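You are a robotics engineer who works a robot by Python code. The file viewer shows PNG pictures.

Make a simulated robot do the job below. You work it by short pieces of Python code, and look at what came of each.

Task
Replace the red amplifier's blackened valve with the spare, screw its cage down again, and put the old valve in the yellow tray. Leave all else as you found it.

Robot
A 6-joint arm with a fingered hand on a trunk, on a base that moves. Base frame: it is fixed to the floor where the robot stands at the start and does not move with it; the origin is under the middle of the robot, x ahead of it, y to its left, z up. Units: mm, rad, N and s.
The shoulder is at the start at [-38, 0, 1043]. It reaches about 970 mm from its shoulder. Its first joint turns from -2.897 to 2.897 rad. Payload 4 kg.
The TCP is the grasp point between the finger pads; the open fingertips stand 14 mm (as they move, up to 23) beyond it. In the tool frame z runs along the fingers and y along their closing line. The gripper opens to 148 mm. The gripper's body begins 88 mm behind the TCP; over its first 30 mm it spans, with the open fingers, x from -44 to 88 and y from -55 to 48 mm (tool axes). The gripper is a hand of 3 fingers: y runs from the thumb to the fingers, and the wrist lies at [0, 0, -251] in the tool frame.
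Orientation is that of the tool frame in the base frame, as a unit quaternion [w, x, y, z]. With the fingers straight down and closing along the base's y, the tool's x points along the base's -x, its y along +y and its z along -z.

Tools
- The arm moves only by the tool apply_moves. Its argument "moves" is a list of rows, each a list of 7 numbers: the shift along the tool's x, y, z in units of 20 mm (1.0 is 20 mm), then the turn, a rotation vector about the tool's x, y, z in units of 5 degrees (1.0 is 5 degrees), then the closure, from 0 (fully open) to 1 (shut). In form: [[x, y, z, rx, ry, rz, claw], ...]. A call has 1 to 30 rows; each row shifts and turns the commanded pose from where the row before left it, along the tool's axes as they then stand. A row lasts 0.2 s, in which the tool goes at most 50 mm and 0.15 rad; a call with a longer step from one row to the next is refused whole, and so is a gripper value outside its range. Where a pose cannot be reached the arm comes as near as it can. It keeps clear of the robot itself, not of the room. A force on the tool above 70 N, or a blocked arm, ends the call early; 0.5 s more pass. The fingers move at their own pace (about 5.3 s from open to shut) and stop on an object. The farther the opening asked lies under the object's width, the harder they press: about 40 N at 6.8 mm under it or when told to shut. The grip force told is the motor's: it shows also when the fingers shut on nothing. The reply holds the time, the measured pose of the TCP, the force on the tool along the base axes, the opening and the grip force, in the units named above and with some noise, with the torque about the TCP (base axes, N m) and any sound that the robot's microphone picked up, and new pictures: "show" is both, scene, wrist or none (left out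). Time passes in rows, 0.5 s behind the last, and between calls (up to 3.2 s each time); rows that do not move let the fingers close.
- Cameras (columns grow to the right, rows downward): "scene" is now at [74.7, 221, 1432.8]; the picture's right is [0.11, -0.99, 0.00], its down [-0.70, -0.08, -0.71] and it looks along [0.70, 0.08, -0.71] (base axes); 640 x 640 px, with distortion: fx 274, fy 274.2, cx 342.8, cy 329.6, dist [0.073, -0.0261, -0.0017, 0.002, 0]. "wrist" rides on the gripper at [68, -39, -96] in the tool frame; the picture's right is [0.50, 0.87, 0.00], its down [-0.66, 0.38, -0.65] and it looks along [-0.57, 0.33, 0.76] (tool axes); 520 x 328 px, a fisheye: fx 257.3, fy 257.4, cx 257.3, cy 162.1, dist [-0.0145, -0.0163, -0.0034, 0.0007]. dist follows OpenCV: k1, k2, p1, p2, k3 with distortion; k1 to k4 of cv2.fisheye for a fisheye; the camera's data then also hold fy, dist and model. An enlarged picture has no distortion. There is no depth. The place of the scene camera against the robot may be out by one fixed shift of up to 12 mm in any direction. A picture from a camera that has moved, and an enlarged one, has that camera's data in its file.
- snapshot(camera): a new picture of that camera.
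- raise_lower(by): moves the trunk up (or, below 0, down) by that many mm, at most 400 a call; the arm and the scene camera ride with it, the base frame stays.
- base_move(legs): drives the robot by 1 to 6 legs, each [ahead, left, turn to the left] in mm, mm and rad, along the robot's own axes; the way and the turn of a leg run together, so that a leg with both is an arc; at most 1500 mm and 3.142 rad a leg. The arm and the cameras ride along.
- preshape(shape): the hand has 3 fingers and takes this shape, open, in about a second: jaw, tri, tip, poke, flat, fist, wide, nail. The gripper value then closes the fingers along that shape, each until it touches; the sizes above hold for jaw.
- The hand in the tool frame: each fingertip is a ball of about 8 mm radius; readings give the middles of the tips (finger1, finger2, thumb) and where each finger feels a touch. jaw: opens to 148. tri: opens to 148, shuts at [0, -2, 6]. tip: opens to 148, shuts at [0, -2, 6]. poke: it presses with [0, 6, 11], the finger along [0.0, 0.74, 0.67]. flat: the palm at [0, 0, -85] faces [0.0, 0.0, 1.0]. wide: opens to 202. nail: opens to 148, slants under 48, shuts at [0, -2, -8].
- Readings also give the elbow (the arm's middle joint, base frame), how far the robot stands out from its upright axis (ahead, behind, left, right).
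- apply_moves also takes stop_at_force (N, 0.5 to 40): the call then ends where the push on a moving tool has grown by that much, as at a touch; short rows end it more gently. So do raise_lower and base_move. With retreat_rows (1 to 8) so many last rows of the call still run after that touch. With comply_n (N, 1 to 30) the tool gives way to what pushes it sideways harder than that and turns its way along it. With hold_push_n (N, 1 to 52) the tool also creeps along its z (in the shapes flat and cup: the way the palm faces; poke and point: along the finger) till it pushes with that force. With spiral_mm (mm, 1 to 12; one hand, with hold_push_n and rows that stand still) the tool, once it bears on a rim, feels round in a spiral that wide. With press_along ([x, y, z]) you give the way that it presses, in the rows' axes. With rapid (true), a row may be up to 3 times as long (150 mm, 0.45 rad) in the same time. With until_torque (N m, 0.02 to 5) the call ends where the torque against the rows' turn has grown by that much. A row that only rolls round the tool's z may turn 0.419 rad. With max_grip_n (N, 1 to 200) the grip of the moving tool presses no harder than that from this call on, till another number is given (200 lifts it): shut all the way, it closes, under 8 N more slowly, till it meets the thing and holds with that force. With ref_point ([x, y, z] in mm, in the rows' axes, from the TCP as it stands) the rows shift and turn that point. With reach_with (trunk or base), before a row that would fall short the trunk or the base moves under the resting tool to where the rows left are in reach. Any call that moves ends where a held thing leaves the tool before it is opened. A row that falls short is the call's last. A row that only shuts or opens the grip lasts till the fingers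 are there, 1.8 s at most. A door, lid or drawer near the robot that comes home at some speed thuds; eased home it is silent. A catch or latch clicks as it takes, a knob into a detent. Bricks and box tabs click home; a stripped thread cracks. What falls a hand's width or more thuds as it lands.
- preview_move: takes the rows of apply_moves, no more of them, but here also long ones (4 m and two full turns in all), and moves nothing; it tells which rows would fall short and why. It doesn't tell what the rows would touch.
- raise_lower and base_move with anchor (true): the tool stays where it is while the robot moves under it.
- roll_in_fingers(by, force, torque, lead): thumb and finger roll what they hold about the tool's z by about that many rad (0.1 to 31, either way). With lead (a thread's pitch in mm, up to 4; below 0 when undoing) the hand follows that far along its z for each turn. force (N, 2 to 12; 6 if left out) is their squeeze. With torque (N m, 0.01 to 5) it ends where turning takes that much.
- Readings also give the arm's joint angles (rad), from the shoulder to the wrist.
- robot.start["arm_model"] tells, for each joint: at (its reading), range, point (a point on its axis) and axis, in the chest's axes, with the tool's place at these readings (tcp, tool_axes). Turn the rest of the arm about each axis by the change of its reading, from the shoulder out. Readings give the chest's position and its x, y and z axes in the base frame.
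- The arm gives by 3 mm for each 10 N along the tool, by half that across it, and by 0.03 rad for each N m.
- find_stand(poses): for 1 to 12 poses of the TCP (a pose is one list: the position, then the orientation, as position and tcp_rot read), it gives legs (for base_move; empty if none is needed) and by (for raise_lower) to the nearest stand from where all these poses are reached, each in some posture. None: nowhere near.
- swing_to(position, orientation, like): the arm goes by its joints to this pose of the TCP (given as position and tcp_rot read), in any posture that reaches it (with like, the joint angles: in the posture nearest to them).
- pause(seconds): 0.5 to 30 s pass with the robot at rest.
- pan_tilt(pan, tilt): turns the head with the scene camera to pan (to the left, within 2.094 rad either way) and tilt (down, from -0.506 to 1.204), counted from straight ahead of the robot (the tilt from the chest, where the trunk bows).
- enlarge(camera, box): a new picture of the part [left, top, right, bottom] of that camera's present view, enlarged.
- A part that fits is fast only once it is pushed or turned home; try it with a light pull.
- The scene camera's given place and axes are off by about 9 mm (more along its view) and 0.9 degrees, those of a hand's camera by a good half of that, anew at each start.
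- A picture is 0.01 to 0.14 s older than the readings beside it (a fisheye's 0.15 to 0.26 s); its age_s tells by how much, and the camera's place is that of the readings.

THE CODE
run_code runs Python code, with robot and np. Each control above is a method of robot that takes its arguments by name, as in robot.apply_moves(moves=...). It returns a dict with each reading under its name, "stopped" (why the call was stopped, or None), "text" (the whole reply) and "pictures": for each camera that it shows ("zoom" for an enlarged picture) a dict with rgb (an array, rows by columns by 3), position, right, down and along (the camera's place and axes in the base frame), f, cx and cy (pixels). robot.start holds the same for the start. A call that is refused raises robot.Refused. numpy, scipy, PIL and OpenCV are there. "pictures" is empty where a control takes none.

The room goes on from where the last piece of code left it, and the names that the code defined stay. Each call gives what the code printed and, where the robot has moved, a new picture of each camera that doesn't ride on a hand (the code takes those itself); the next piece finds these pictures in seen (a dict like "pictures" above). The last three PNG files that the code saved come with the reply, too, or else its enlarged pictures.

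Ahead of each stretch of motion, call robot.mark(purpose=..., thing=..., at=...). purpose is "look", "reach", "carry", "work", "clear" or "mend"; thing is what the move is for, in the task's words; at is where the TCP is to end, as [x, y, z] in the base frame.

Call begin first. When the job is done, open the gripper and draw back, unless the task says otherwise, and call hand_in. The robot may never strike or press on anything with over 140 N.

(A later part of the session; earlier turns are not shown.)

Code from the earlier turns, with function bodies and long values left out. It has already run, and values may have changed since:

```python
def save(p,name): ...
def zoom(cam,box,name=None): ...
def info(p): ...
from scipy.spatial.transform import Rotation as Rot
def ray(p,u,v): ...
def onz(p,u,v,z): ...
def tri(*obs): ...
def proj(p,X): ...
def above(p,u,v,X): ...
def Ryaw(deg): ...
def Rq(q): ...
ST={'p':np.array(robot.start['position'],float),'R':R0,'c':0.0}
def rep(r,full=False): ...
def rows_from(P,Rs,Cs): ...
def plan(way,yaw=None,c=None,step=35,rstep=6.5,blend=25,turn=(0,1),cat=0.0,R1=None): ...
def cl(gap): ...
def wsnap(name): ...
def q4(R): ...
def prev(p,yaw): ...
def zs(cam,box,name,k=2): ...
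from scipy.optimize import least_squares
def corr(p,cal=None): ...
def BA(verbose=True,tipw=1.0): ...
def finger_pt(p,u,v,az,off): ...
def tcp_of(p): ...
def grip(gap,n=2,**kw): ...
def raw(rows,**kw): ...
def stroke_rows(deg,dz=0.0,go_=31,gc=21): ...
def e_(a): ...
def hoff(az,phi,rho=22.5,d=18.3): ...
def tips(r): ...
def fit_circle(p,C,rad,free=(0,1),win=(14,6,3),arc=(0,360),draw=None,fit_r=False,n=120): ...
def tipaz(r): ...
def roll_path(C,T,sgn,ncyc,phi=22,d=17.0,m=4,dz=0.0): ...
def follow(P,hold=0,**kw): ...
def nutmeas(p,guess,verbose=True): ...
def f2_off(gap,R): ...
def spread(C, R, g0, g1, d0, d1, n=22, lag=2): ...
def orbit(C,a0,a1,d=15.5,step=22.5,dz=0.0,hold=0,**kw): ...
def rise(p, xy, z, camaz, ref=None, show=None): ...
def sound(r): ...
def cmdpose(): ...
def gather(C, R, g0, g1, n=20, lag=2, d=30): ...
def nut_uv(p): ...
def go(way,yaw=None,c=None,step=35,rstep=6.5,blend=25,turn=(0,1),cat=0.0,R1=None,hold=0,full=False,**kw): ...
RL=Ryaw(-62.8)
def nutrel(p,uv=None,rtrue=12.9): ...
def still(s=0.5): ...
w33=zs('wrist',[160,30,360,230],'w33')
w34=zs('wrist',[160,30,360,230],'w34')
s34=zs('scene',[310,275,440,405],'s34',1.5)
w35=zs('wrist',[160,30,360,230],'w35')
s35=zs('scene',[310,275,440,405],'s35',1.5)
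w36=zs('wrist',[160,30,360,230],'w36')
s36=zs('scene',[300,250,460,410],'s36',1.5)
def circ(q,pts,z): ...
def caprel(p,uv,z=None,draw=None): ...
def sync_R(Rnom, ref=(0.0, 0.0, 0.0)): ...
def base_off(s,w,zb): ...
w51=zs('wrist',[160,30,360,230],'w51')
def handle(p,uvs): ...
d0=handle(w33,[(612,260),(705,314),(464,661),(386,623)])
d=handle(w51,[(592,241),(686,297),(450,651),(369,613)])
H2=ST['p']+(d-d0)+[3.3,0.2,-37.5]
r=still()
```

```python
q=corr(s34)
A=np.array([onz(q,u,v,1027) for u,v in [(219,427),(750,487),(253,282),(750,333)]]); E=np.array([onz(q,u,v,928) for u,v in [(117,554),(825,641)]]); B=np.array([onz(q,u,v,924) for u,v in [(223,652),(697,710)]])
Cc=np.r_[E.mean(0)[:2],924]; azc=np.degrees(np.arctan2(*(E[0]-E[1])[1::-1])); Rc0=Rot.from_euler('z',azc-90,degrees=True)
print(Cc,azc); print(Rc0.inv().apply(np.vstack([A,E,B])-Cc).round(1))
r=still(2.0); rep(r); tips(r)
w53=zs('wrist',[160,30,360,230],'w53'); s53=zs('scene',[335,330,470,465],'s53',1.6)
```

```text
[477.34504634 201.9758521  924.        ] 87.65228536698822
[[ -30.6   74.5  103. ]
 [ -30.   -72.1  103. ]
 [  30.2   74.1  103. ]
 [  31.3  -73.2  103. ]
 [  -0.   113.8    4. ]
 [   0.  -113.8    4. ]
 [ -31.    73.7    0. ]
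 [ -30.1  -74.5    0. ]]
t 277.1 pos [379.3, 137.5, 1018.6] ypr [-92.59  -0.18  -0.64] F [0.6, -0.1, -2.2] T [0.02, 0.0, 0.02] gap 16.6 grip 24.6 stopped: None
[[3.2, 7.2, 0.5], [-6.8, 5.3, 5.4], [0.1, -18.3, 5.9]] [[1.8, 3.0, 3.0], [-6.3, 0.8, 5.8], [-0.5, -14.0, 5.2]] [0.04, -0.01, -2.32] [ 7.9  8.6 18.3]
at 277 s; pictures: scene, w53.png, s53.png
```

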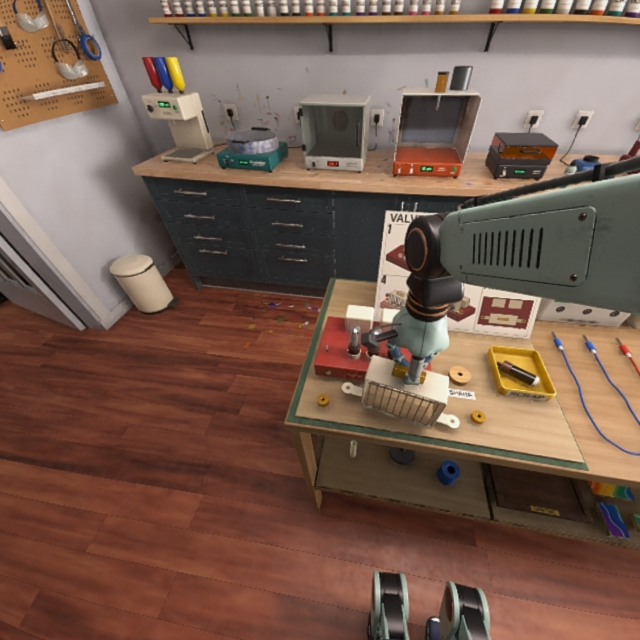

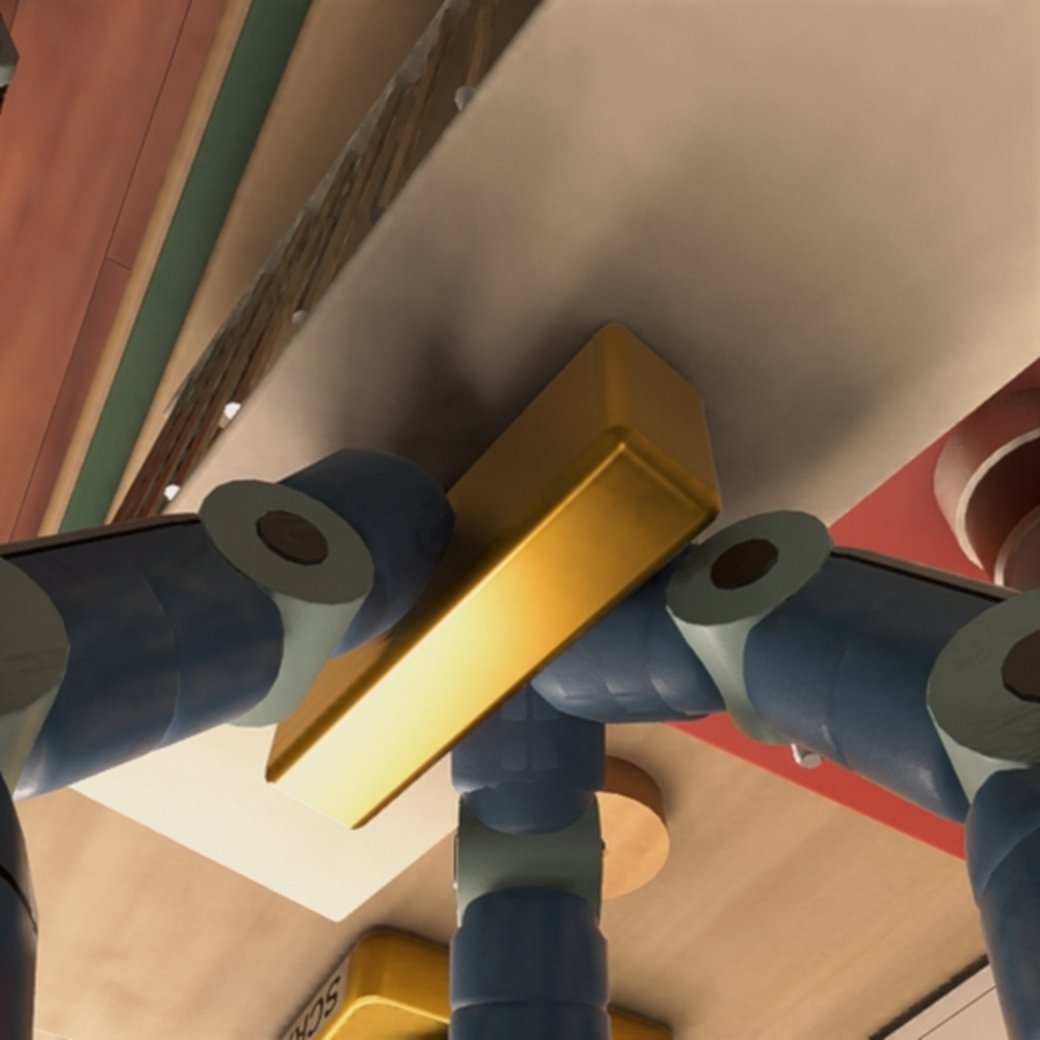

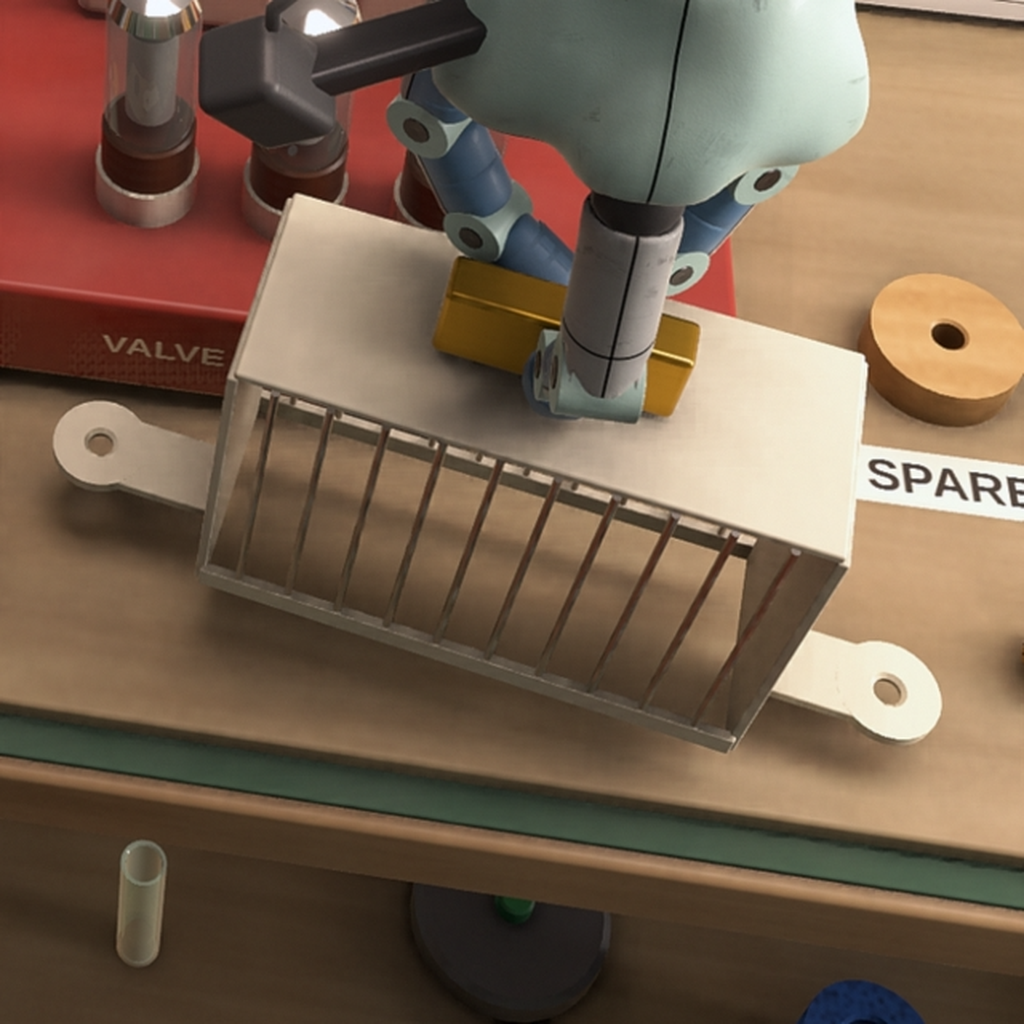

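```python
MS=dict(zip(['TFL','TFR','TBL','TBR','EL','ER','BFL','BFR'],Rc0.inv().apply(np.vstack([A,E,B])-Cc)))
q=corr(w34); zt=1026.3
MW={k:Rc0.inv().apply(onz(q,u,v,z)-Cc) for k,(u,v,z) in dict(h1=(596,380,zt+23),h2=(720,452,zt+23),h3=(418,848,zt+23),h4=(318,806,zt+23),TFR=(70,823,zt),TBR=(434,954,zt),F=(438,0,zt),B=(1040,243,zt)).items()}
print({k:v.round(1) for k,v in MW.items()})
def cagepose(s,so,w,wo,x0):
    qs,qw=corr(s),corr(w)
    def res(x):
        R=Rot.from_euler('ZYX',x[3:6],degrees=True); out=[x[6:9]/1.5]
        for k,uv in so.items():
            o,d=ray(qs,*uv); out.append(np.cross(x[:3]+R.apply(MS[k])-o,d)/(0.2 if k[0]=='E' else 0.5))
        for k,uv in wo.items():
            o,d=ray(qw,*uv); P=x[:3]+x[6:9]+R.apply(MW[k])
            if k in 'FB':
                n=np.cross(d,R.apply(MW[k]-MW['T'+k+'R'])); out.append([(P-o)@n/np.linalg.norm(n)/0.15])
            else: out.append(np.cross(P-o,d)/0.2)
        return np.concatenate(out)
    sol=least_squares(res,np.r_[x0,-2.3,0,0,0,0,0]); print('cage',sol.x.round(2),'rms',np.sqrt(np.mean(sol.fun**2)).round(2)); return sol.x[:3],Rot.from_euler('ZYX',sol.x[3:6],degrees=True)
cp,cR=cagepose(s53,dict(TFL=(233,374),TFR=(844,560),TBL=(294,195),TBR=(863,353),EL=(100,442),ER=(889,689),BFL=(200,581),BFR=(728,752)),
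  w53,dict(h1=(620,424),h2=(724,507),h3=(356,829),h4=(264,779),TBR=(339,922),F=(545,0),B=(1040,357)),[370,135,895])
# check on the earlier straight lift
cagepose(s36,dict(TFL=(238,222),TFR=(750,268),TBL=(268,104),TBR=(742,141),EL=(148,387),ER=(803,451),BFL=(244,467),BFR=(689,511)),
  w36,dict(h1=(590,373),h2=(713,446),h3=(416,844),h4=(317,803),TFR=(74,822),TBR=(438,952),F=(433,0),B=(1040,233)),[477,200,1041]);
```

```text
{'h1': array([ -6.5,  28.5, 125.3]), 'h2': array([  6.9,  28.1, 125.3]), 'h3': array([  6.4, -32.1, 125.3]), 'h4': array([ -6.9, -31.4, 125.3]), 'TFR': array([-30.8, -75.3, 102.3]), 'TBR': array([ 29.7, -76.6, 102.3]), 'F': array([-30.7,  43.5, 102.3]), 'B': array([ 31.1,  54.3, 102.3])}
cage [ 3.7488e+02  1.4191e+02  8.9544e+02 -1.2160e+01  8.0000e-02  2.1800e+00
  1.6000e-01  4.0000e-01  1.3000e+00] rms 0.83
cage [ 4.8202e+02  2.0156e+02  1.0383e+03 -1.8300e+00 -4.4000e-01 -2.6000e-01
 -1.3900e+00 -5.0000e-02  2.4200e+00] rms 1.16
at 277 s; pictures: none, as the robot has not moved
```

```python
def cage_target(cp,cR,w,goal):
    t=tcp_of(w)[0]; dR=Rc0*cR.inv(); return ST['p']+(goal-dR.apply(cp-t)-t),dR*ST['R']
CG=np.array([477.2,200.9,924])
tp,tR=cage_target(cp,cR,w53,CG+[0,0,115]); print(tp)
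r=go([[378,142,1135],[400,185,tp[2]+2],tp],R1=tR,step=30,blend=35,turn=(0.1,0.7)); r=still(); rep(r); tips(r)
w54=zs('wrist',[160,30,360,230],'w54'); s54=zs('scene',[300,250,460,410],'s54',1.5)
```

```text
[ 479.00346117  201.9077643  1161.62006792]
t 279.6 pos [483.5, 204.2, 1160.7] ypr [-82.92  -2.54  -0.97] F [-0.1, -0.7, -1.6] T [0.02, 0.0, -0.02] gap 16.7 grip 24.8 stopped: None
t 280.1 pos [483.2, 204.1, 1160.9] ypr [-82.92  -2.46  -0.88] F [-0.2, 0.7, -2.8] T [-0.01, -0.02, -0.03] gap 16.7 grip 25.3 stopped: None
[[3.2, 6.2, -0.3], [-6.8, 5.3, 5.4], [0.1, -18.3, 5.9]] [[2.1, 1.8, 3.1], [-5.3, 1.3, 5.0], [-0.9, -13.6, 5.9]] [0.27, -0.24, -1.92] [ 7.   8.6 18.3]
at 280 s; pictures: scene, w54.png, s54.png
```

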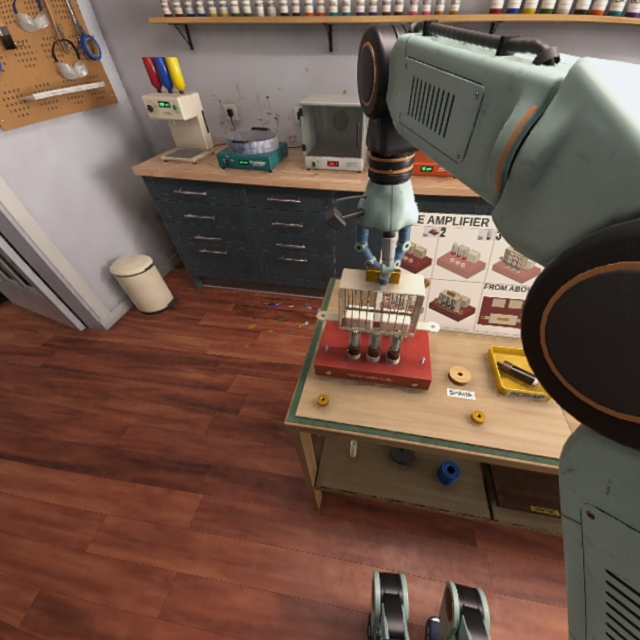

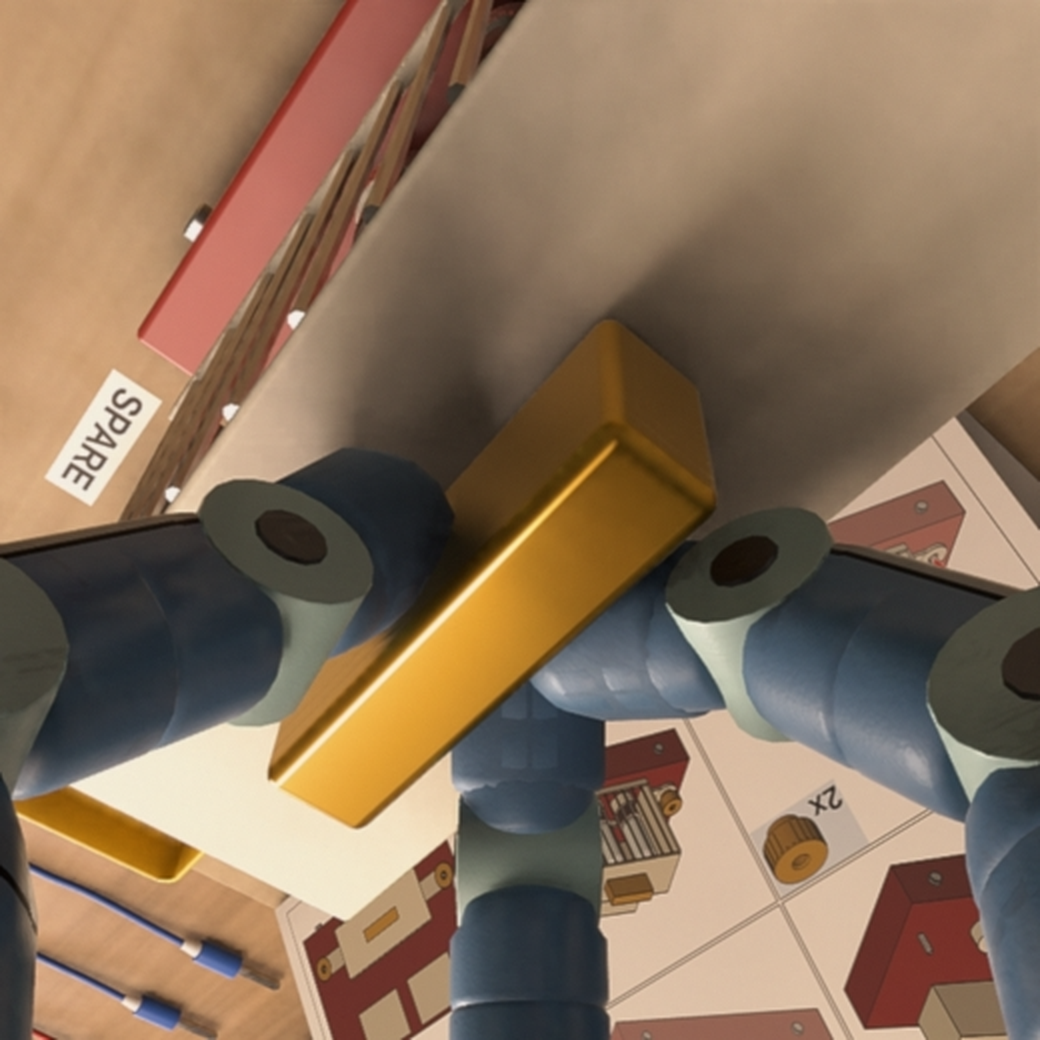

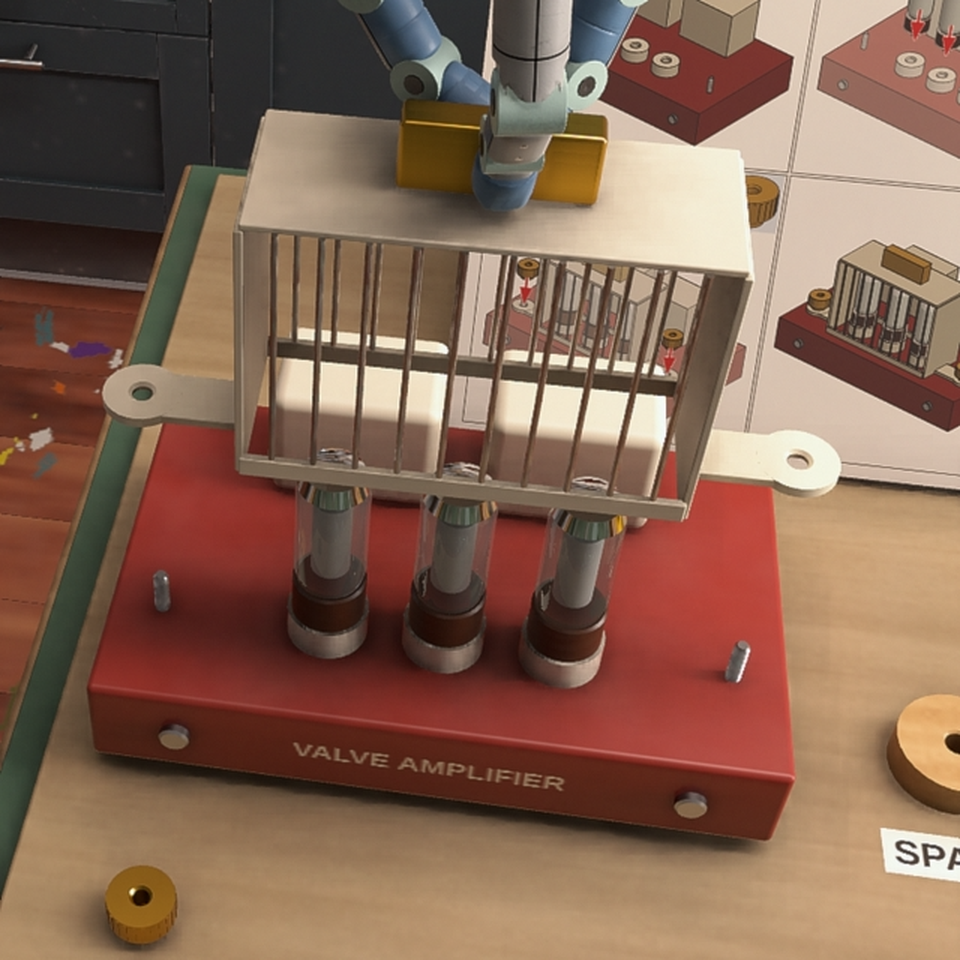

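```python
p0=ST['p'].copy()
r=go([p0+[0.3,-1.7,-15],p0+[0.3,-1.7,-90]],step=20,stop_at_force=4); r=still(); rep(r); tips(r)
w55=zs('wrist',[160,30,360,230],'w55'); s55=zs('scene',[310,275,440,405],'s55',1.5)
```

```text
t 284.0 pos [483.1, 201.9, 1071.1] ypr [-82.92  -2.46  -0.88] F [0.3, 1.1, -2.0] T [-0.03, -0.04, -0.01] gap 16.8 grip 25.4 stopped: None
t 284.5 pos [483.1, 201.8, 1071.5] ypr [-82.92  -2.46  -0.88] F [-0.1, 0.3, -1.5] T [-0.01, -0.01, -0.02] gap 16.8 grip 25.0 stopped: None
[[3.2, 6.2, -0.3], [-6.8, 5.3, 5.4], [-0.2, -18.9, 4.9]] [[2.5, 1.5, 2.5], [-4.8, 1.0, 4.3], [-1.0, -13.9, 4.9]] [-0.25, -0.24, -1.9] [ 7.   8.6 18.9]
at 285 s; pictures: scene, w55.png, s55.png
```

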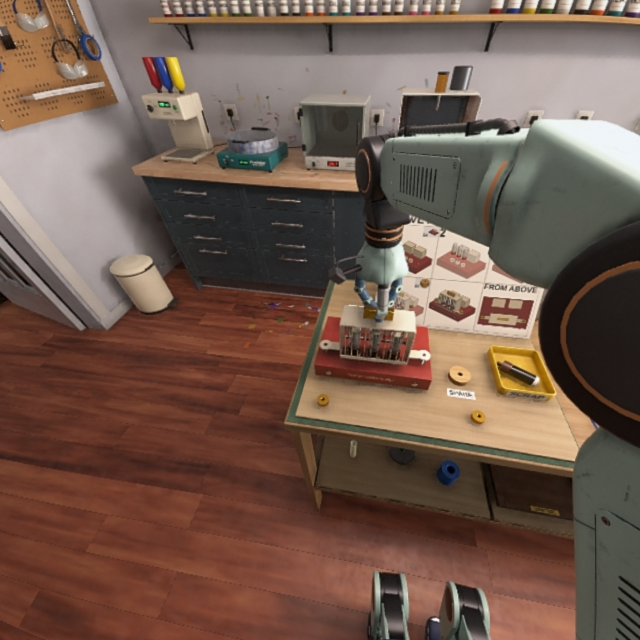

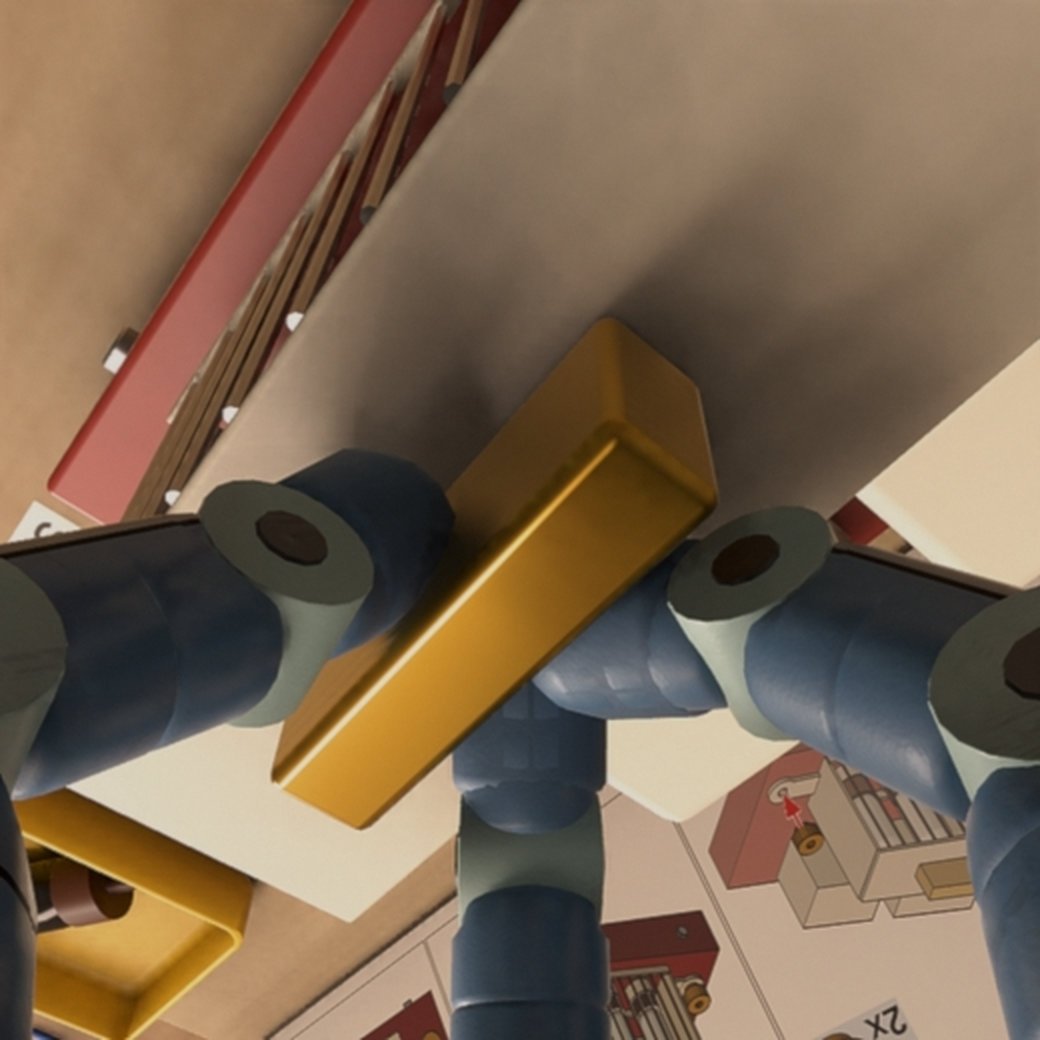

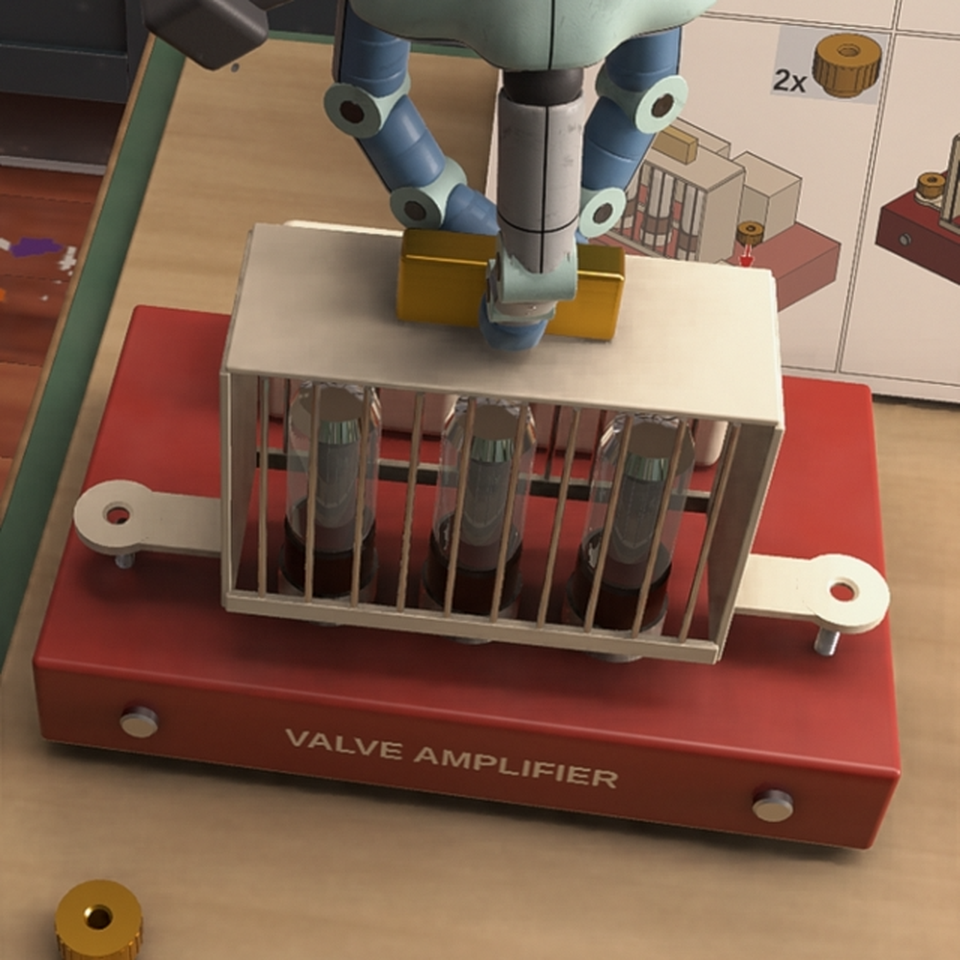

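```python
c35,R35=cagepose(s35,dict(TFL=(219,400),TFR=(761,455),TBL=(254,253),TBR=(759,301),EL=(120,532),ER=(834,615),BFL=(224,630),BFR=(706,685)),
  w35,dict(h1=(593,376),h2=(717,448),h3=(418,845),h4=(319,803),TFR=(73,822),TBR=(437,953),F=(436,0),B=(1040,236)),[477,200,936])
cp,cR=cagepose(s55,dict(TFL=(223,368),TFR=(778,420),TBL=(256,223),TBR=(771,270),EL=(117,514),ER=(843,591),BFL=(226,611),BFR=(716,663)),
  w55,dict(h1=(612,420),h2=(719,499),h3=(362,830),h4=(271,779),TBR=(351,922),F=(521,0),B=(1040,342)),[477,200,949])
STUD=np.array([onz(corr(s36),161,575,943.9),onz(corr(s36),742,646,943.9)]); print(STUD.round(2))
for c_,R_ in((c35,R35),(cp,cR)): print((c_+R_.apply([MS['EL'],MS['ER']])-STUD).round(2))
q=corr(w55); zc=cp[2]
ch=Rc0.inv().apply(np.array([onz(q,u,v,923) for u,v in [(352,0),(200,240),(50,483)]])-CG); rl=Rc0.inv().apply(np.array([onz(q,u,v,zc+7) for u,v in [(438,3),(167,418)]])-CG)
print(ch.round(1),rl.round(1))
q=corr(w35); print(Rc0.inv().apply(np.array([onz(q,u,v,923) for u,v in [(332,0),(122,525)]]+[onz(q,u,v,1038.5) for u,v in [(436,0),(73,822)]])-CG).round(1))
eL=zs('scene',[315,330,345,360],'eL',1.2); eR=zs('scene',[408,341,438,371],'eR',1.2)
```

```text
cage [ 4.7889e+02  2.0142e+02  9.3441e+02 -2.0800e+00 -1.5000e-01 -2.1000e-01
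  1.0000e-01  7.6000e-01  2.4000e+00] rms 0.61
cage [ 4.7669e+02  2.0116e+02  9.4755e+02 -1.1800e+00  5.8000e-01  2.0000e-01
 -1.7500e+00  7.4000e-01  1.7200e+00] rms 0.94
[[481.65 313.34 943.9 ]
 [472.25  88.55 943.9 ]]
[[ 1.38  1.83 -5.91]
 [ 2.5  -0.85 -5.08]]
[[-2.56  1.59  8.06]
 [ 2.14 -1.2   7.25]]
[[ -44.8    6.3   -1. ]
 [ -45.2  -51.2   -1. ]
 [ -45.  -128.4   -1. ]] [[-33.6  22.   30.6]
 [-32.5 -73.3  30.6]]
[[ -43.2   18.9   -1. ]
 [ -43.6 -103.9   -1. ]
 [ -29.5   45.2  114.5]
 [ -29.   -74.6  114.5]]
at 285 s; pictures: eL.png, eR.png
```

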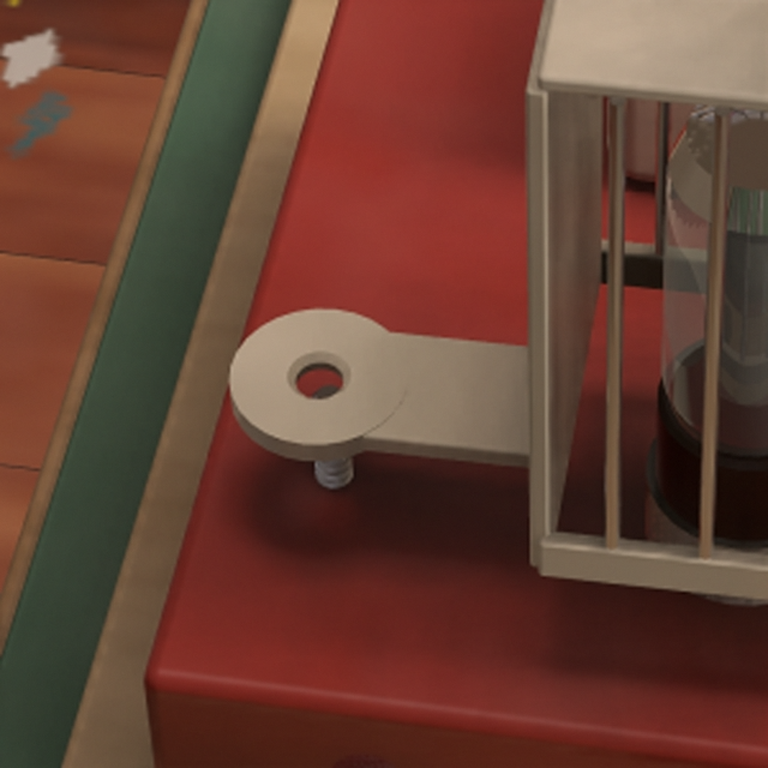

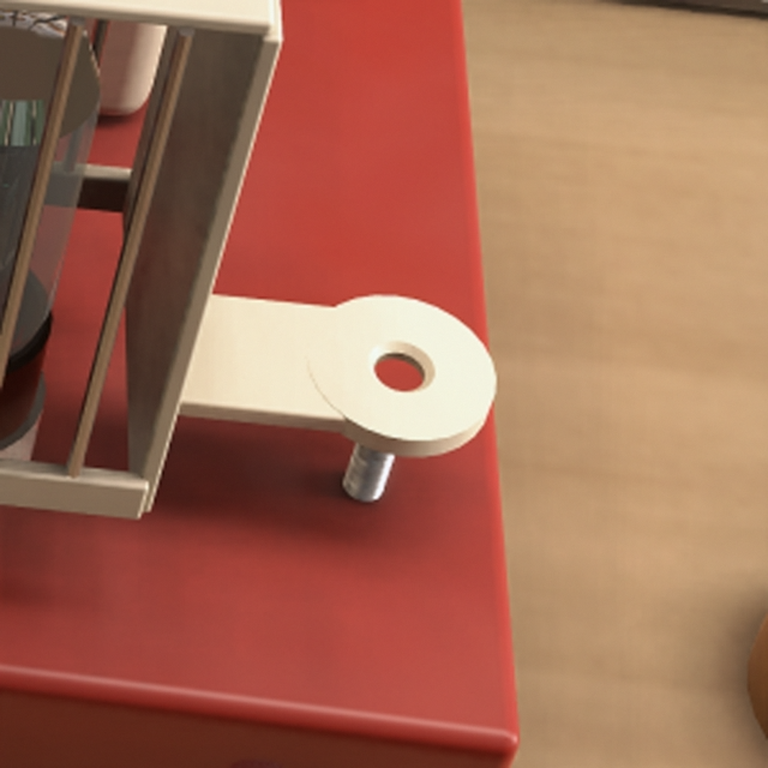

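```python
p0=ST['p'].copy()
r=go([p0+[1.8,0.1,-1]],R1=Rot.from_euler('z',-1.0,degrees=True)*ST['R'],step=3)
r=go([ST['p']+[0,0,-12]],step=1.5,stop_at_force=2.5); r=still(); rep(r); tips(r)
eL=zs('scene',[315,330,345,360],'eL',1.2); eR=zs('scene',[408,341,438,371],'eR',1.2); w56=zs('wrist',[160,30,360,230],'w56')
```

```text
t 285.2 pos [484.6, 202.0, 1069.8] ypr [-83.73  -2.46  -1.03] F [0.4, 0.2, -2.0] T [-0.02, 0.0, 0.01] gap 16.8 grip 24.9 stopped: None
t 287.4 pos [486.0, 202.8, 1062.9] ypr [-83.73  -2.46  -1.03] F [0.4, -1.7, -0.3] T [0.0, -0.03, -0.02] gap 16.9 grip 24.8 stopped: stopped in row 9: the force on the tool changed by as much as was asked; the commanded pose now lies on the row's line, as far along as the tool got
now at [ 481.1  200.3 1062. ] read [ 482.   201.1 1062. ]
t 287.9 pos [486.1, 202.5, 1062.6] ypr [-83.73  -2.46  -1.03] F [0.1, 0.1, -0.9] T [0.0, -0.01, -0.03] gap 16.9 grip 24.6 stopped: None
[[3.2, 6.2, -0.3], [-6.8, 5.3, 5.4], [-0.2, -18.9, 4.9]] [[2.5, 1.9, 3.3], [-5.5, 1.2, 5.0], [-0.8, -14.8, 4.9]] [-0.2, -1.3, -0.65] [ 7.   8.6 18.9]
at 288 s; pictures: scene, eL.png, eR.png, w56.png
```

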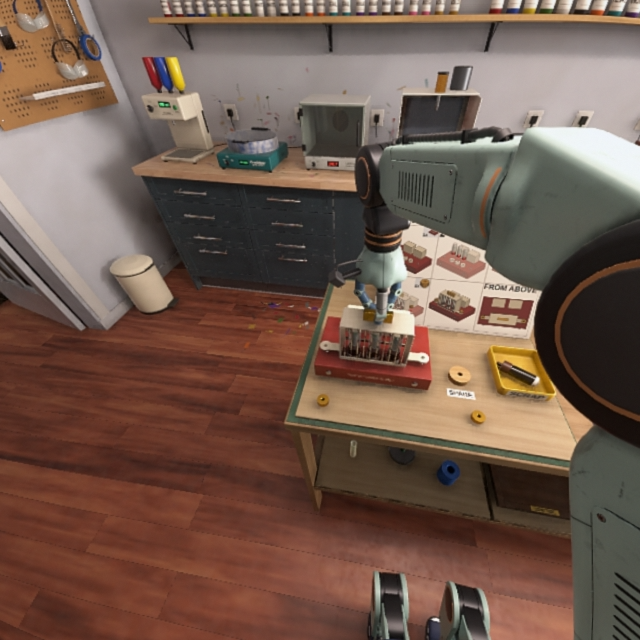

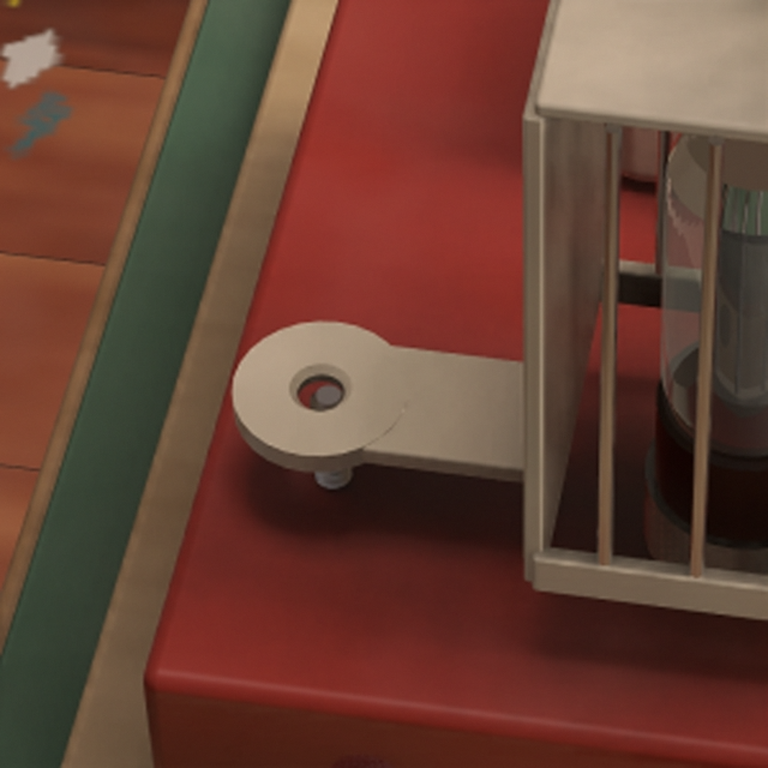

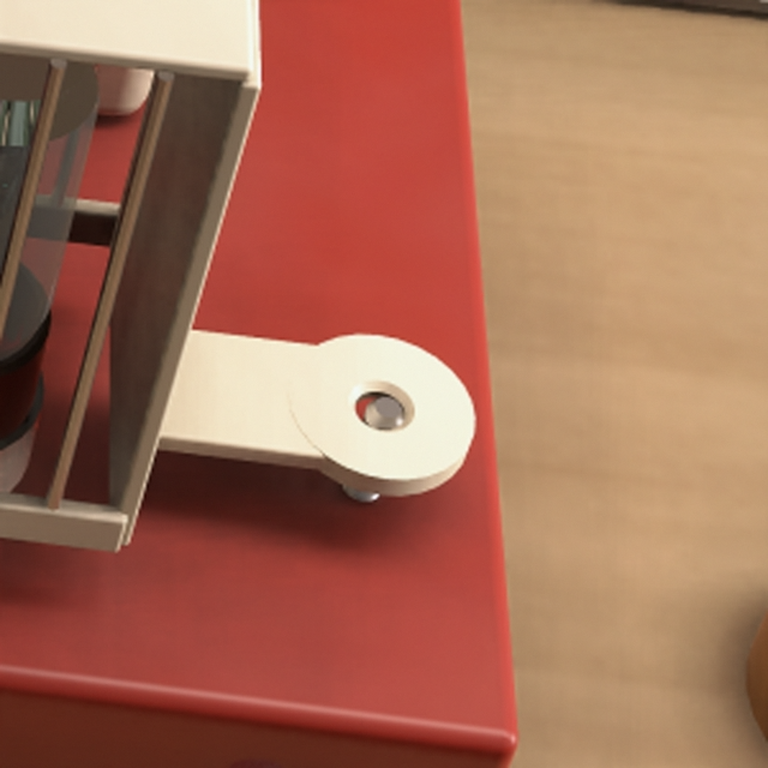

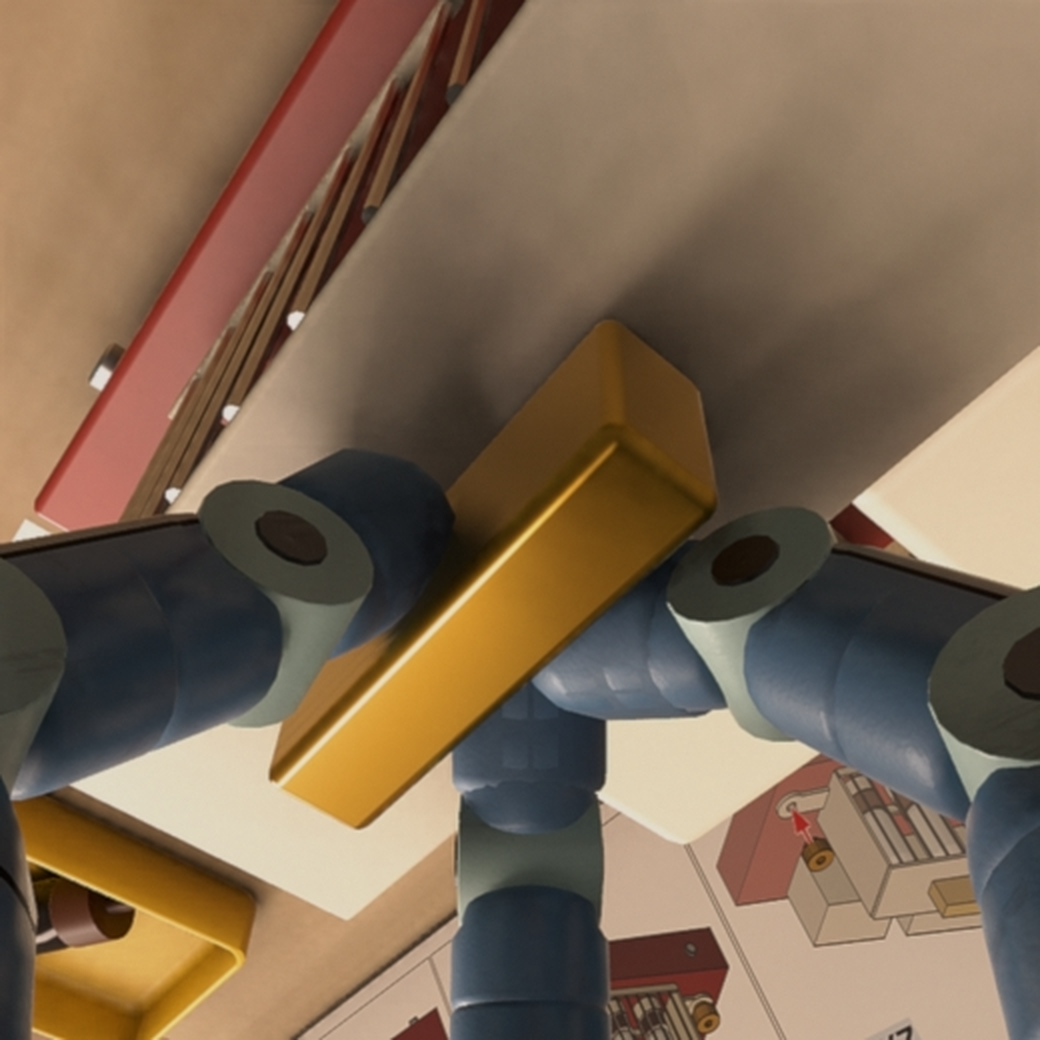

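```python
p0=ST['p'].copy()
r=go([p0+[0,-1.3,-1],p0+[0,-1.3,-21]],step=2,blend=1,stop_at_force=4.5); r=still(); rep(r); tips(r)
eL=zs('scene',[315,330,345,360],'eL',1.2); eR=zs('scene',[408,341,438,371],'eR',1.2); s57=zs('scene',[310,275,440,405],'s57',1.5)
```

```text
t 290.9 pos [483.9, 199.9, 1045.4] ypr [-83.73  -2.46  -1.03] F [0.2, 0.2, -1.9] T [0.0, 0.02, -0.03] gap 17.1 grip 24.9 stopped: stopped in row 12: the force on the tool changed by as much as was asked; the commanded pose now lies on the row's line, as far along as the tool got
now at [ 481.1  199.  1045.7] read [ 481.6  199.8 1045.7]
t 291.4 pos [484.3, 200.1, 1044.9] ypr [-83.73  -2.47  -0.87] F [1.6, -0.1, 0.2] T [-0.04, -0.07, -0.02] gap 17.1 grip 25.0 stopped: None
[[2.6, 7.0, -0.2], [-6.8, 5.3, 5.4], [-0.2, -18.9, 4.9]] [[1.5, 2.1, 4.1], [-5.7, 1.1, 6.2], [-0.6, -13.5, 4.6]] [0.5, -0.1, -0.92] [ 7.5  8.6 18.9]
at 291 s; pictures: scene, eL.png, eR.png, s57.png
```

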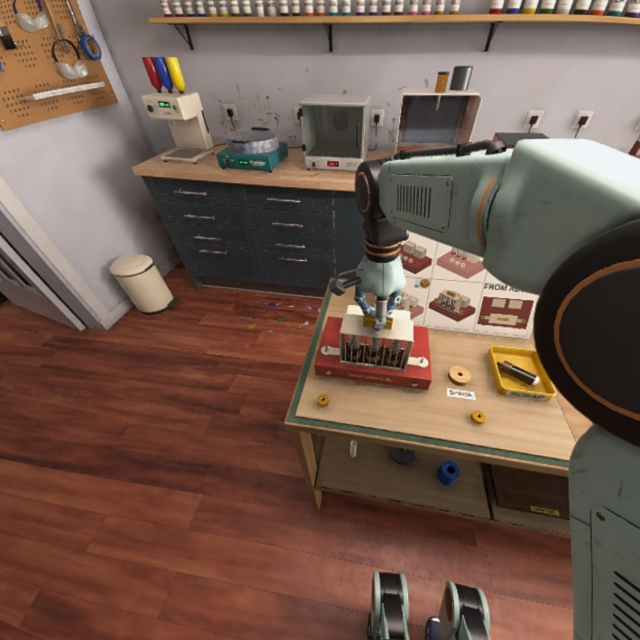

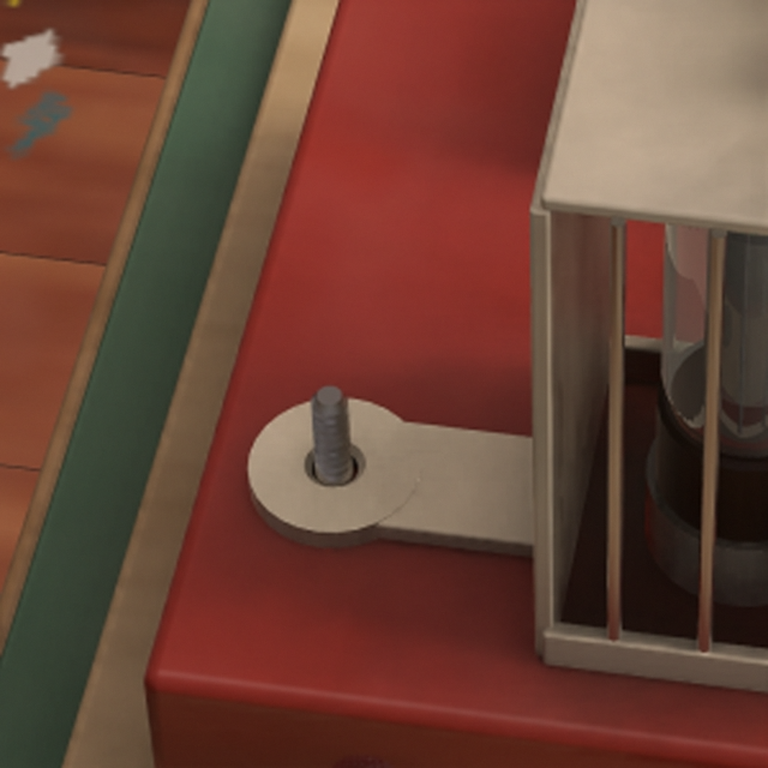

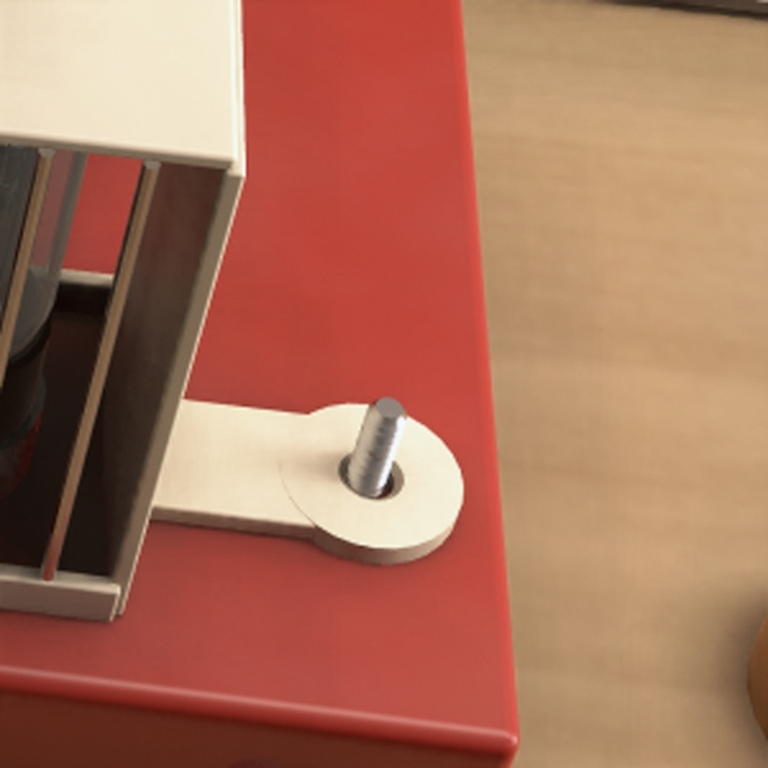

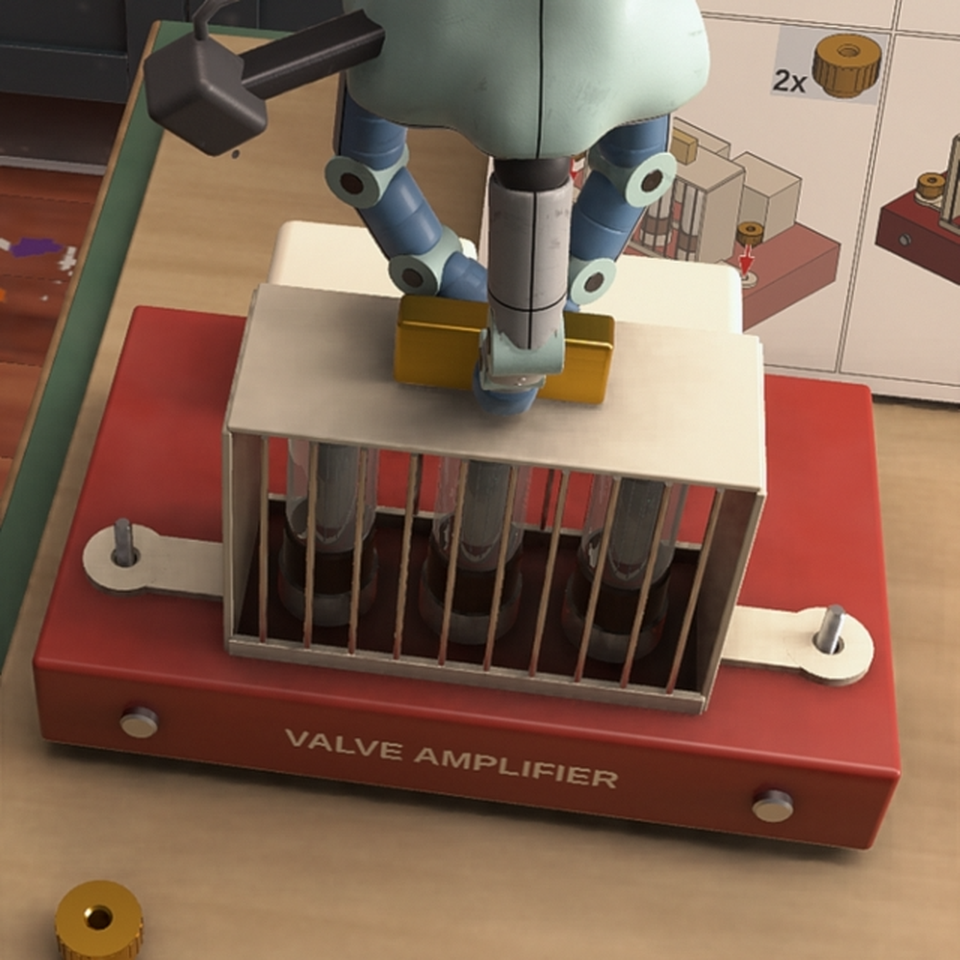

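```python
robot.mark(purpose='clear',thing="cage",at=[481,200,1090])
r=grip(52,3); rep(r); tips(r); sound(r)
robot.mark(purpose='reach',thing="cage's left thumb nut on the board",at=[372,305,887])
r=go([np.r_[ST['p'][:2],1095],[400,280,1085],[370,305,1030],[371,305,918]],R1=RL,c=cl(42),step=40,blend=25,cat=0.25,turn=(0.15,0.7)); r=still(); rep(r); tips(r); print(cmdpose()-ST['p'])
w58=zs('wrist',[190,50,330,190],'w58'); print(tcp_of(w58)[0]); uv=np.add(nut_uv(w58),[0,6]); print(uv)
```

```text
t 293.0 pos [484.0, 200.1, 1045.0] ypr [-83.73  -2.46  -1.03] F [-0.2, 0.4, 1.2] T [0.0, 0.01, 0.02] gap 52.6 grip 0.0 stopped: None
[[28.6, 17.4, 5.3], [-28.7, 16.7, 5.2], [-0.1, -33.5, 5.7]] [[30.4, 13.2, 15.2], None, None] [0.2, 0.38, 0.35] [33.5 33.2 33.5]
t 295.5 pos [371.6, 305.8, 917.5] ypr [-6.252e+01  6.000e-02 -5.700e-01] F [-0.1, 0.0, 0.5] T [0.0, -0.02, 0.03] gap 41.7 grip 0.0 stopped: None
t 296.0 pos [371.6, 305.8, 917.9] ypr [-6.252e+01  6.000e-02 -5.700e-01] F [-0.1, 0.0, 0.1] T [0.02, -0.02, -0.01] gap 41.7 grip 0.1 stopped: None
[[25.2, 14.5, 5.6], [-24.6, 14.8, 6.3], [-0.1, -28.1, 6.6]] None [0.07, -0.15, -0.42] [29.1 28.7 28.1]
[1.05374977 0.0022581  0.5       ]
[370.61835314 306.27586084 918.71233567]
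[526.74201873 539.09157556]
at 296 s; pictures: scene, w58.png
```

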